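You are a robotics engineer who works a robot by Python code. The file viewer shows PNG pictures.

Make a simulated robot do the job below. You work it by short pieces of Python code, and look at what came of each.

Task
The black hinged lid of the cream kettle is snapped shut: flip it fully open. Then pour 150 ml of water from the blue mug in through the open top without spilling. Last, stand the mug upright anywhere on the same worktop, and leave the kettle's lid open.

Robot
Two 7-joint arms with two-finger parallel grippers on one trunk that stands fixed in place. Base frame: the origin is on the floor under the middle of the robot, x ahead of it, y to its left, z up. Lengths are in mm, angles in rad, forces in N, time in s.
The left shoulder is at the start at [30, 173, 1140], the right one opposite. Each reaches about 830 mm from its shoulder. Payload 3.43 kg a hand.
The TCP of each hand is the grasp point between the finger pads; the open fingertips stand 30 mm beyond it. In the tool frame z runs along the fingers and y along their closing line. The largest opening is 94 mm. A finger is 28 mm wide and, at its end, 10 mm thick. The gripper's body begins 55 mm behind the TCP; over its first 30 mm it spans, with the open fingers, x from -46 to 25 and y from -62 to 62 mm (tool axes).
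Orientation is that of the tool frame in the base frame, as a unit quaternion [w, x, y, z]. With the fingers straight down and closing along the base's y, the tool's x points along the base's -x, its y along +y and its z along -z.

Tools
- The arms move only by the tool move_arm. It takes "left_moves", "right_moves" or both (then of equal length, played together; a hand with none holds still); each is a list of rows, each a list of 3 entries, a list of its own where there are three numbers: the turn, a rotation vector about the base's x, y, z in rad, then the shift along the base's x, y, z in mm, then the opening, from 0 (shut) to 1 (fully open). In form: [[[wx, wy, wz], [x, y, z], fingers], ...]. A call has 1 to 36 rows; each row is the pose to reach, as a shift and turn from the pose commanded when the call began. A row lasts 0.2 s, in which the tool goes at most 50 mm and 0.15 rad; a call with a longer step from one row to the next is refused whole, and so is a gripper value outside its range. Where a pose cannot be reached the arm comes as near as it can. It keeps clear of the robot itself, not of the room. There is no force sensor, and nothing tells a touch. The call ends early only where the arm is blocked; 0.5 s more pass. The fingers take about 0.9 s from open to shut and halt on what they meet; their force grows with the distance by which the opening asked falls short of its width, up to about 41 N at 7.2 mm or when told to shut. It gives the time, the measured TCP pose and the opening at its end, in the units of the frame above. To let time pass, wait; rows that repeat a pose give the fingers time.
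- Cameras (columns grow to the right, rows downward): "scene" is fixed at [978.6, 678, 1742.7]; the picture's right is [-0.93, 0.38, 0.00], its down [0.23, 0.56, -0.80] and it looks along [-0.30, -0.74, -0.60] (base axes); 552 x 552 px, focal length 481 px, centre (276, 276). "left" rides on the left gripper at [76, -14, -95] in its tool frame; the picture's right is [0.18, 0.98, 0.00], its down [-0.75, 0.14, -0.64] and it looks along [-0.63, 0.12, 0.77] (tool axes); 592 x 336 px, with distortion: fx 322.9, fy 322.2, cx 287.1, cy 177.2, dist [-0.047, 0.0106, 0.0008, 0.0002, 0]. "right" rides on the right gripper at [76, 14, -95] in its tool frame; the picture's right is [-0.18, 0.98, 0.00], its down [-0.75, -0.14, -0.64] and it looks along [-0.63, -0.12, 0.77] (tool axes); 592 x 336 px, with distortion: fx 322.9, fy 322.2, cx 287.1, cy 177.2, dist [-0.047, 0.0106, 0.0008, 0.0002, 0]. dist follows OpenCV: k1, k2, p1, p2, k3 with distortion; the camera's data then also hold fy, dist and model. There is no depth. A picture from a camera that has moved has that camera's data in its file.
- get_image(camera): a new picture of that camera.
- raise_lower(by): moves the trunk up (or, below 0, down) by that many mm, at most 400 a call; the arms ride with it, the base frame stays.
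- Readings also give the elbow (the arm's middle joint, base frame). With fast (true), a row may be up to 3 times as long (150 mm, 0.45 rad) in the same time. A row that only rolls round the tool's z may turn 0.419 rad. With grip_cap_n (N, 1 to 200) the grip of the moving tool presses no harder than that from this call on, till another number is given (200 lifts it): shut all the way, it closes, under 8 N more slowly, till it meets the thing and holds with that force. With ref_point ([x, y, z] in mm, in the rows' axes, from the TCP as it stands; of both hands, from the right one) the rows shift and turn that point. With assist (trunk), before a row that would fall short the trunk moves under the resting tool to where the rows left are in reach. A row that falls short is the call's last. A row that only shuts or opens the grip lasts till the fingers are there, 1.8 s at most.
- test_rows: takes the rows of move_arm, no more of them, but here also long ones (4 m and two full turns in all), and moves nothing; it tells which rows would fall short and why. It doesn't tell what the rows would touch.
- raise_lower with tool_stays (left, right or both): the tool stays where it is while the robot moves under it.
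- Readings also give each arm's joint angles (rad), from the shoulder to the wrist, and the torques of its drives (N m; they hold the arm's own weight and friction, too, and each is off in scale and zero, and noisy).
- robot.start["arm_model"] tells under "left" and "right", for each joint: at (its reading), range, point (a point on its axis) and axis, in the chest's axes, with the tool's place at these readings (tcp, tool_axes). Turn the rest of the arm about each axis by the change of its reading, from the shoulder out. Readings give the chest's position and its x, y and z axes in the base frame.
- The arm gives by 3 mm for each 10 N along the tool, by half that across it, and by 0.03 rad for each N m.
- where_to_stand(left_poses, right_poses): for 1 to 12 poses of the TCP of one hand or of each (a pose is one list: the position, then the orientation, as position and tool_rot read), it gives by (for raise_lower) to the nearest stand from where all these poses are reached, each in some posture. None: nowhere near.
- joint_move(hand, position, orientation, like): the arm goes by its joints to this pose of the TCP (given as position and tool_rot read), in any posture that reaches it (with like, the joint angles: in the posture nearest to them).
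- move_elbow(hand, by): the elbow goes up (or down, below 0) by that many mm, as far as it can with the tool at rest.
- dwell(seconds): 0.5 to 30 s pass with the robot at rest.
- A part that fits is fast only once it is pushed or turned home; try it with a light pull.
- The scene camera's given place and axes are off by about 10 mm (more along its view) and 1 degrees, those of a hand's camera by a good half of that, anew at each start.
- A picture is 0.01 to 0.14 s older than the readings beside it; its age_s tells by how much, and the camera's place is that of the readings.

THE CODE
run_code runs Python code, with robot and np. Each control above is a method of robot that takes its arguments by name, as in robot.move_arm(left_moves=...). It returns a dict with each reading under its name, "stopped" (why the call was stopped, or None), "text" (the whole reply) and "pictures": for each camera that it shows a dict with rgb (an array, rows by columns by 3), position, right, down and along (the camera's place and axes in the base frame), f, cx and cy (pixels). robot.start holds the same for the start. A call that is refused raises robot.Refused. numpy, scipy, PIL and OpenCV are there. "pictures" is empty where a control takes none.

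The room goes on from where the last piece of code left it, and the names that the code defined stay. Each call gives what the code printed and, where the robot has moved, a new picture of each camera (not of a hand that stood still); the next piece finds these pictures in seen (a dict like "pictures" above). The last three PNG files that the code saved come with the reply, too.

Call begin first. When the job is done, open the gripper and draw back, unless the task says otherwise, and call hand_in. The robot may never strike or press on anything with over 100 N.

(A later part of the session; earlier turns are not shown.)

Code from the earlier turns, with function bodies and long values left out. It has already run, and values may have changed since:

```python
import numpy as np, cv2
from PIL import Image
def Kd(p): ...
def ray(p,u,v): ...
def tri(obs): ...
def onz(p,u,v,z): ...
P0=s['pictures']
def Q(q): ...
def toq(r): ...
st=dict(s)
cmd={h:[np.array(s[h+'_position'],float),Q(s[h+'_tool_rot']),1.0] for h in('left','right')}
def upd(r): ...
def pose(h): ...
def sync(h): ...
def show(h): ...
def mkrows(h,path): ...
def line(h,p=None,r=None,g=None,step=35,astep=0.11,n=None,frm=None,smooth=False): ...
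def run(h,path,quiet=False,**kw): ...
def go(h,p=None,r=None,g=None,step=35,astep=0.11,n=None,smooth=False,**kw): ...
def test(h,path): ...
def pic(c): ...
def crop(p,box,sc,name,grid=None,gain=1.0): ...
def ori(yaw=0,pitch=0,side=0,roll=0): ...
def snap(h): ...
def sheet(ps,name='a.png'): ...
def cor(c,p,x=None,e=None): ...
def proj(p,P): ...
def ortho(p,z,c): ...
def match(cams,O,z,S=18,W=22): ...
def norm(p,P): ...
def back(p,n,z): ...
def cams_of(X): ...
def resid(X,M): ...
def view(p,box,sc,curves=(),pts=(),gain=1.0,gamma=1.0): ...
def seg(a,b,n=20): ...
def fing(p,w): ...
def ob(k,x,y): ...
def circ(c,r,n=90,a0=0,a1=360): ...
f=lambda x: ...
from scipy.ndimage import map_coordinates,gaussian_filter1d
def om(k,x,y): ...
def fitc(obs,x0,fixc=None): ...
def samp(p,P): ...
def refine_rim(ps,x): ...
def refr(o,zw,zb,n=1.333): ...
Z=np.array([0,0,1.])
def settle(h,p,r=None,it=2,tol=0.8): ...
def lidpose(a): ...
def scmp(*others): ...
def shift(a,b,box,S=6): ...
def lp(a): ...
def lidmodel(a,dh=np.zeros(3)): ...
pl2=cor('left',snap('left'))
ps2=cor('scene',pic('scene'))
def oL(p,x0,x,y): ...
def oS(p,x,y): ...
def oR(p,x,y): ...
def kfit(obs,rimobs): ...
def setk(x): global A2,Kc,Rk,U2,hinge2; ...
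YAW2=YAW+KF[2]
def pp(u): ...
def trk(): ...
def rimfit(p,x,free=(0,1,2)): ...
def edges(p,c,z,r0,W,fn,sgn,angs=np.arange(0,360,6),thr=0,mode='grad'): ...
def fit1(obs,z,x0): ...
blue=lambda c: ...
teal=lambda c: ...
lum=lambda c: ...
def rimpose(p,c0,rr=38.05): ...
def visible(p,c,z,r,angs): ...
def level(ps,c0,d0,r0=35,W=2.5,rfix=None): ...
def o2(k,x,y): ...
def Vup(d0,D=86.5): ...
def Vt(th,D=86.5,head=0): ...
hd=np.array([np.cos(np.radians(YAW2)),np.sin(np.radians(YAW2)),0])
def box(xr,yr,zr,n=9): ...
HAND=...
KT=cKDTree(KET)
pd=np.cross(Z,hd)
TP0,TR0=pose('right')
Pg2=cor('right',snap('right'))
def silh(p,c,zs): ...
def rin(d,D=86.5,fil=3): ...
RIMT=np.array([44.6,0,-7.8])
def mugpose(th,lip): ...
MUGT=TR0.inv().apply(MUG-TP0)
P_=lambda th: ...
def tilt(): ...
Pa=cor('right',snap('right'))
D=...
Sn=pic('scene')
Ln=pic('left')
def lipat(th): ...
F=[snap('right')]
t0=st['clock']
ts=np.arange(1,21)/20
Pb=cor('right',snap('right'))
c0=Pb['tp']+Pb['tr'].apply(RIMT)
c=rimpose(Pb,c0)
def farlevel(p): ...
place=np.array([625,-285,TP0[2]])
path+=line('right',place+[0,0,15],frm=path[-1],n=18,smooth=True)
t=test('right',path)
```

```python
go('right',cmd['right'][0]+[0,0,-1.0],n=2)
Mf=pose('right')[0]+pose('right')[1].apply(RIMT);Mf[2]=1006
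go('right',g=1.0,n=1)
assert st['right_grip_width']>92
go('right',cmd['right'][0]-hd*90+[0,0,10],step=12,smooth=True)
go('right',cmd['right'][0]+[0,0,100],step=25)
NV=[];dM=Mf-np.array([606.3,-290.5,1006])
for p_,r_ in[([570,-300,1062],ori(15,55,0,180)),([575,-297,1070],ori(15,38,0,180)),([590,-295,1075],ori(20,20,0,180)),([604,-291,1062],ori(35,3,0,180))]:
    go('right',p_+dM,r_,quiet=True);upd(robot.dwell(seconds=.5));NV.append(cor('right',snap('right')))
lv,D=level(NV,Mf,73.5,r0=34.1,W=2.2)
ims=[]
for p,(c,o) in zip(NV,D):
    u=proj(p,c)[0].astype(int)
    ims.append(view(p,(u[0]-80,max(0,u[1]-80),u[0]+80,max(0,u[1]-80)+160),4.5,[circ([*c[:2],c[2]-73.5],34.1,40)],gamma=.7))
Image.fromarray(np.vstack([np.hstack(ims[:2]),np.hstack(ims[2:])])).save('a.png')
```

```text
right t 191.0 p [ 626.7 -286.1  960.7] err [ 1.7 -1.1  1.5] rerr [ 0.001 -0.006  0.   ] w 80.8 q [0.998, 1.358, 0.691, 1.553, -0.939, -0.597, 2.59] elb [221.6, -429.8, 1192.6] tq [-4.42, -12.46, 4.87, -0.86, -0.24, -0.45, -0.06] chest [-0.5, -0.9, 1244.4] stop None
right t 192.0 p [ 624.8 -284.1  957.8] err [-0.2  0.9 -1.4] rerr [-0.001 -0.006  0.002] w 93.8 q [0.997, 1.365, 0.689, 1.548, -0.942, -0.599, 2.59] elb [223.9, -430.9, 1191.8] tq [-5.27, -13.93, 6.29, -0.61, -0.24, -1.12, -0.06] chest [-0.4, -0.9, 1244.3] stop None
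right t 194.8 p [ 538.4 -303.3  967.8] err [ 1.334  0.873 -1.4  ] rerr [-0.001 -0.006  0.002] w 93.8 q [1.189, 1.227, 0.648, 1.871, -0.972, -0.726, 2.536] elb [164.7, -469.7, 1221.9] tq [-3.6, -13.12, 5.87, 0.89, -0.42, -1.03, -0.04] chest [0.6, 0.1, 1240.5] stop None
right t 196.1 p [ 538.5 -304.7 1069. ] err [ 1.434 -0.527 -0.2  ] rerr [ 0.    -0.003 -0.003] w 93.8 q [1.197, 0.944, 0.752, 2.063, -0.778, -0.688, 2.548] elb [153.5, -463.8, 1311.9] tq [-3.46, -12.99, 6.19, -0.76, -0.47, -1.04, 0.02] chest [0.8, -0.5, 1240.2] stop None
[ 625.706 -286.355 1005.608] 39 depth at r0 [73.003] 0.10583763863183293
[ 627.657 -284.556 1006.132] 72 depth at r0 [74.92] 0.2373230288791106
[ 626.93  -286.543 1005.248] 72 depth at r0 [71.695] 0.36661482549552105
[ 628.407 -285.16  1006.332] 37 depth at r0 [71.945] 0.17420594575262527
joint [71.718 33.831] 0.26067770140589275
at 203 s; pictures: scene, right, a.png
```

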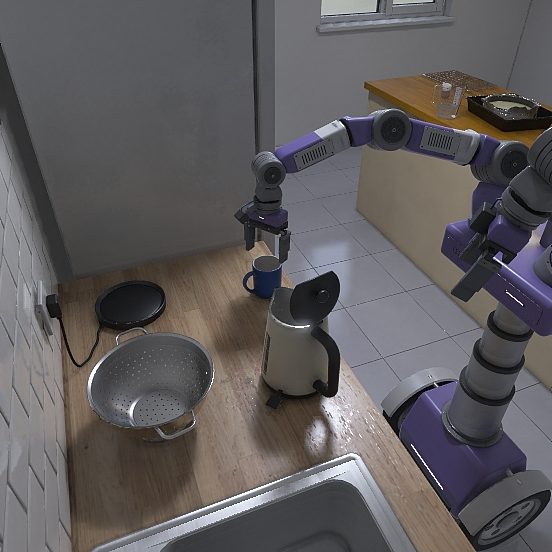

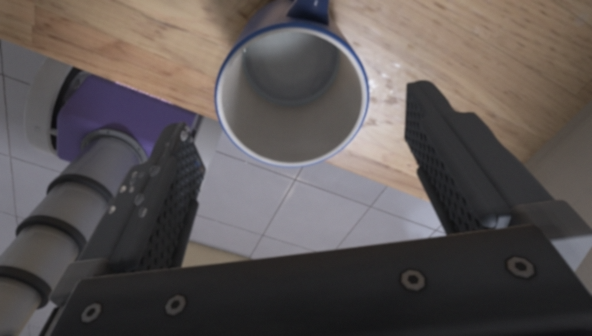

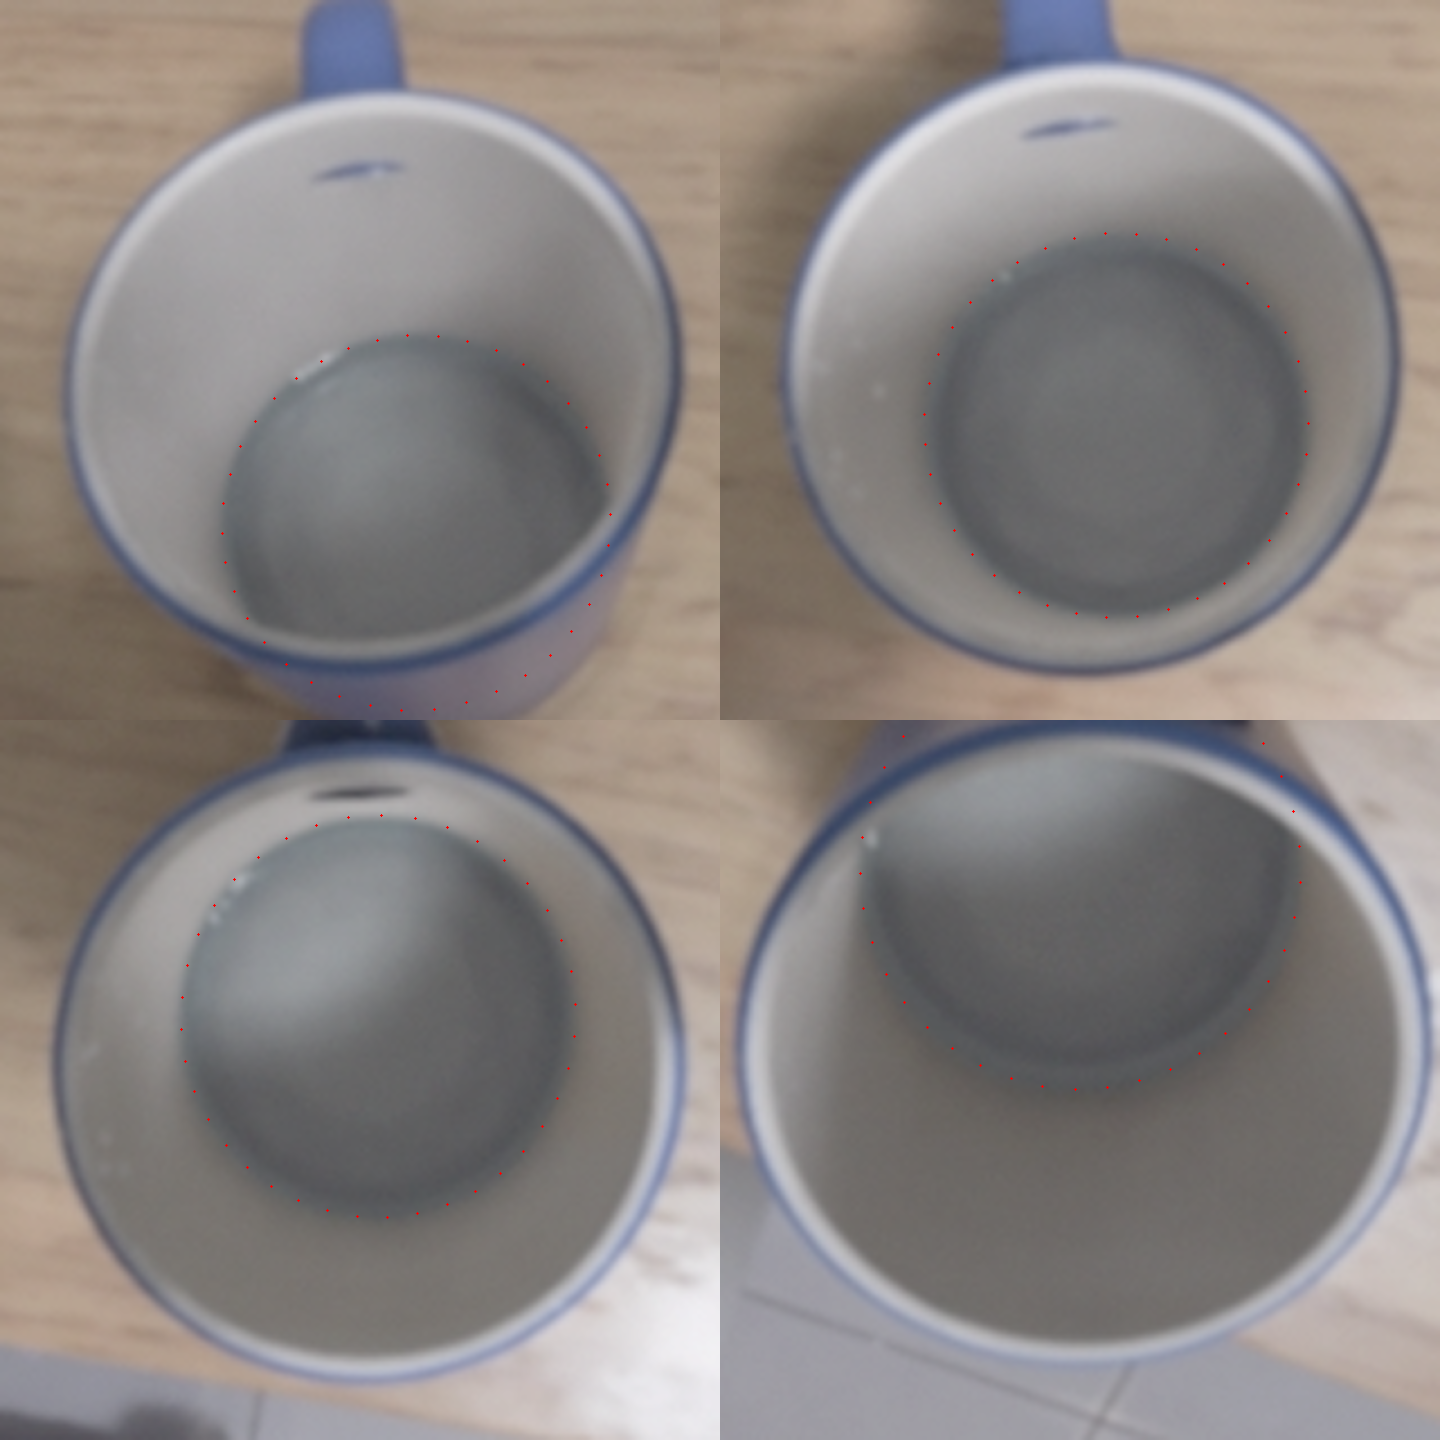

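```python
go('right',cmd['right'][0]+[-30,0,70],ori(25,25,0,180),step=25)
path=line('right',[640,-190,1200],ori(30,65,0,180));
t=test('right',path)
if 'every row' in t['text']:
    run('right',path);W1=snap('right')
    Image.fromarray(view(W1,(0,0,592,260),2.5,gamma=.9)).save('a.png')
go('right',[470,-250,1230],ori(15,65,0,180))
upd(robot.dwell(seconds=2))
Sf=cor('scene',pic('scene'))
print(shift(ps2,Sf,(290,272,340,322)),shift(ps2,Sf,(264,380,300,412)),shift(P0['scene'],Sf,(90,335,210,440)),shift(P0['scene'],Sf,(95,280,168,328)))
Image.fromarray(np.hstack([view(q,(195,235,385,460),4,gamma=.8) for q in(P0['scene'],Sf)])).save('b.png')
```

```text
right t 204.0 p [ 595.7 -286.9 1130.7] err [ 0.014 -0.68  -1.3  ] rerr [-0.002 -0.004  0.003] w 93.8 q [0.3, 0.648, 0.106, 1.428, -0.195, 0.653, 2.536] elb [244.4, -312.7, 1438.1] tq [-5.42, -14.83, 2.91, -5.7, 0.22, -0.38, -0.08] chest [0.6, -0.6, 1239.7] stop None
every row is in reach
right t 205.8 p [ 642.3 -190.7 1199.7] err [ 2.3 -0.7 -0.3] rerr [-0.002  0.001  0.003] w 93.8 q [0.778, 0.764, 0.86, 1.684, 0.038, 0.035, 2.054] elb [219.7, -387.9, 1390.0] tq [-4.92, -13.72, 6.54, -3.95, -0.03, -0.43, -0.06] chest [0.7, -0.6, 1239.7] stop None
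right t 207.5 p [ 470.3 -249.  1228. ] err [ 0.3  1.  -2. ] rerr [ 0.003 -0.005 -0.001] w 93.8 q [1.649, 0.422, 1.503, 2.379, 0.002, -0.297, 2.274] elb [55.3, -400.3, 1469.5] tq [-3.11, -6.46, 4.31, -4.23, -0.2, -0.62, -0.05] chest [0.8, -0.3, 1239.8] stop None
[-0.081 -0.03 ] [0.034 0.002] [-0.005  0.001] [ 0.02  -0.024]
at 210 s; pictures: scene, right, a.png, b.png
```

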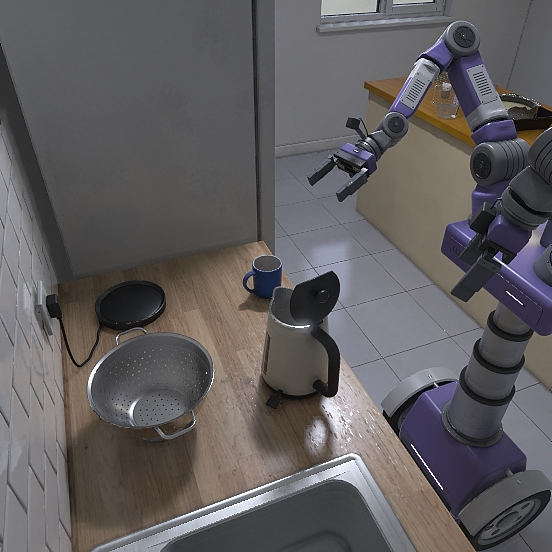

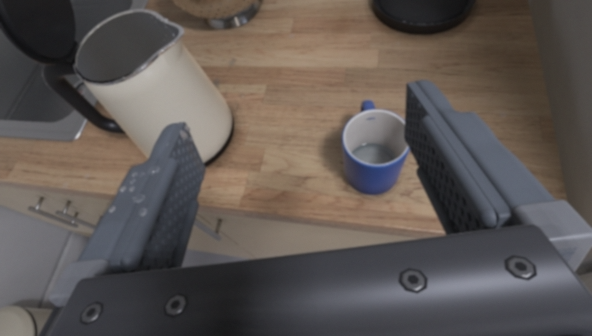

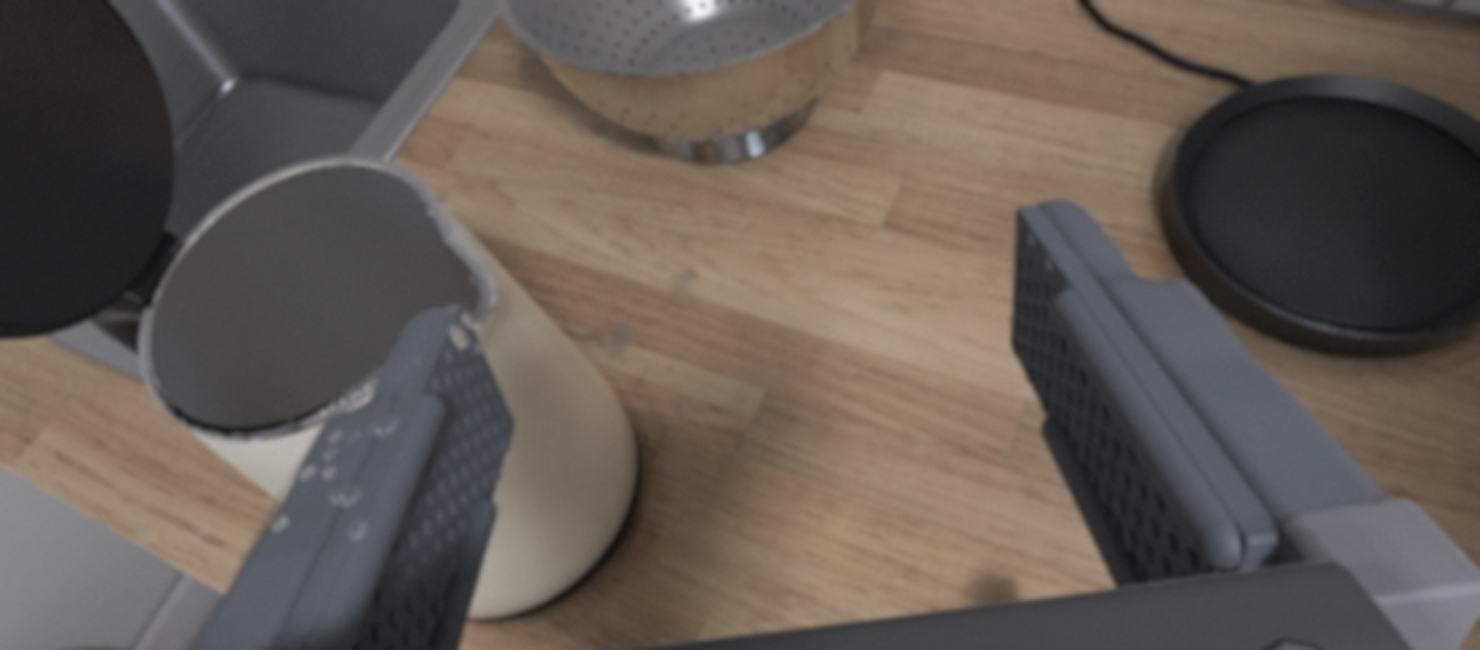

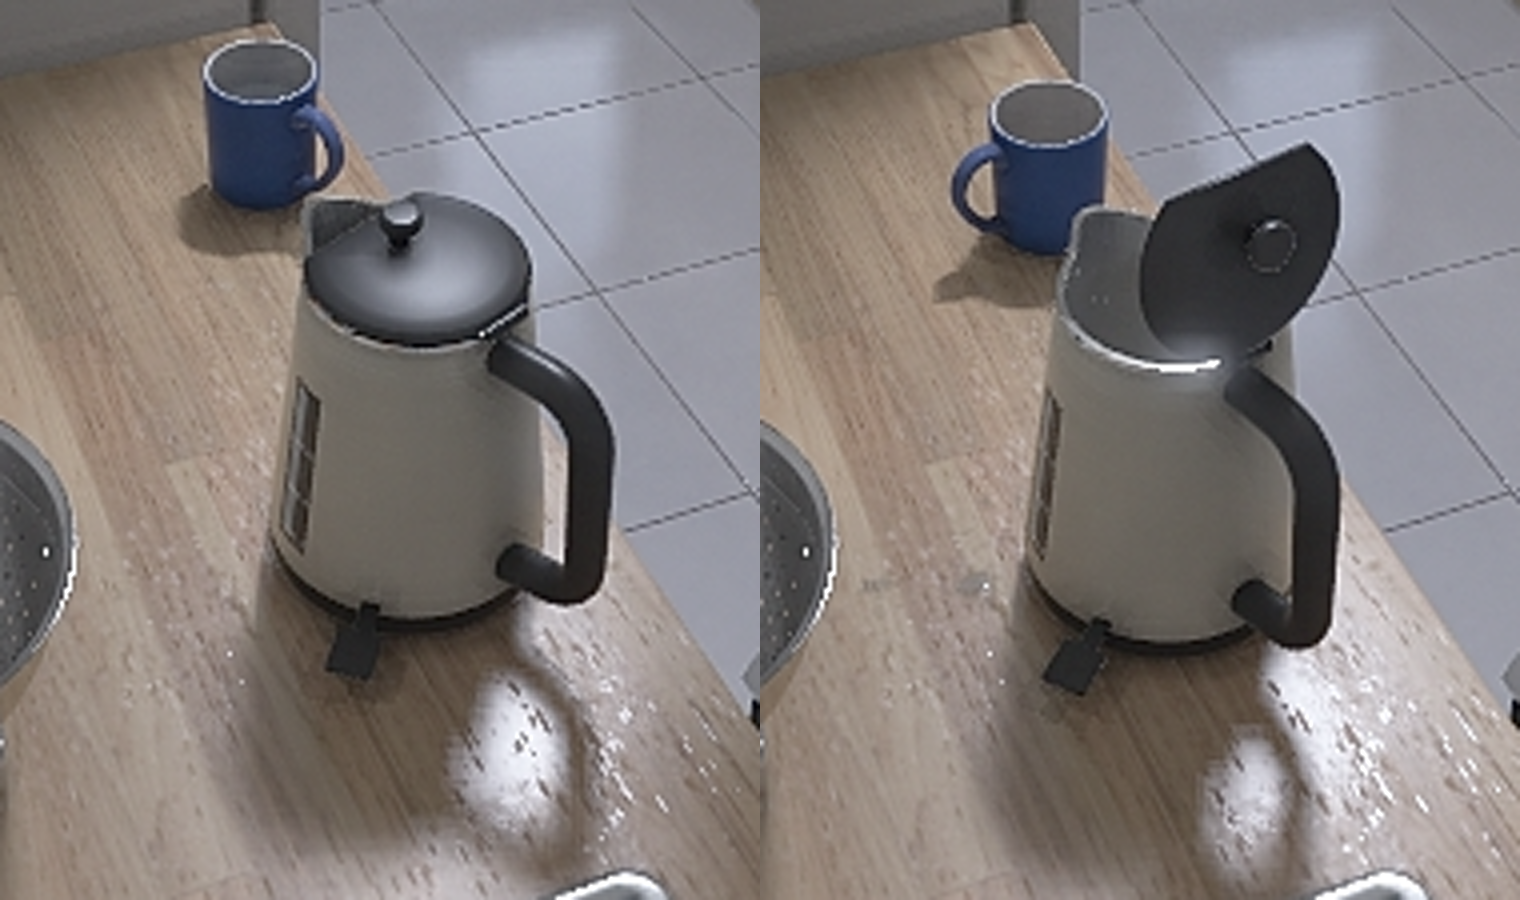

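Request:
hand_in()

```text
Handed in.
```

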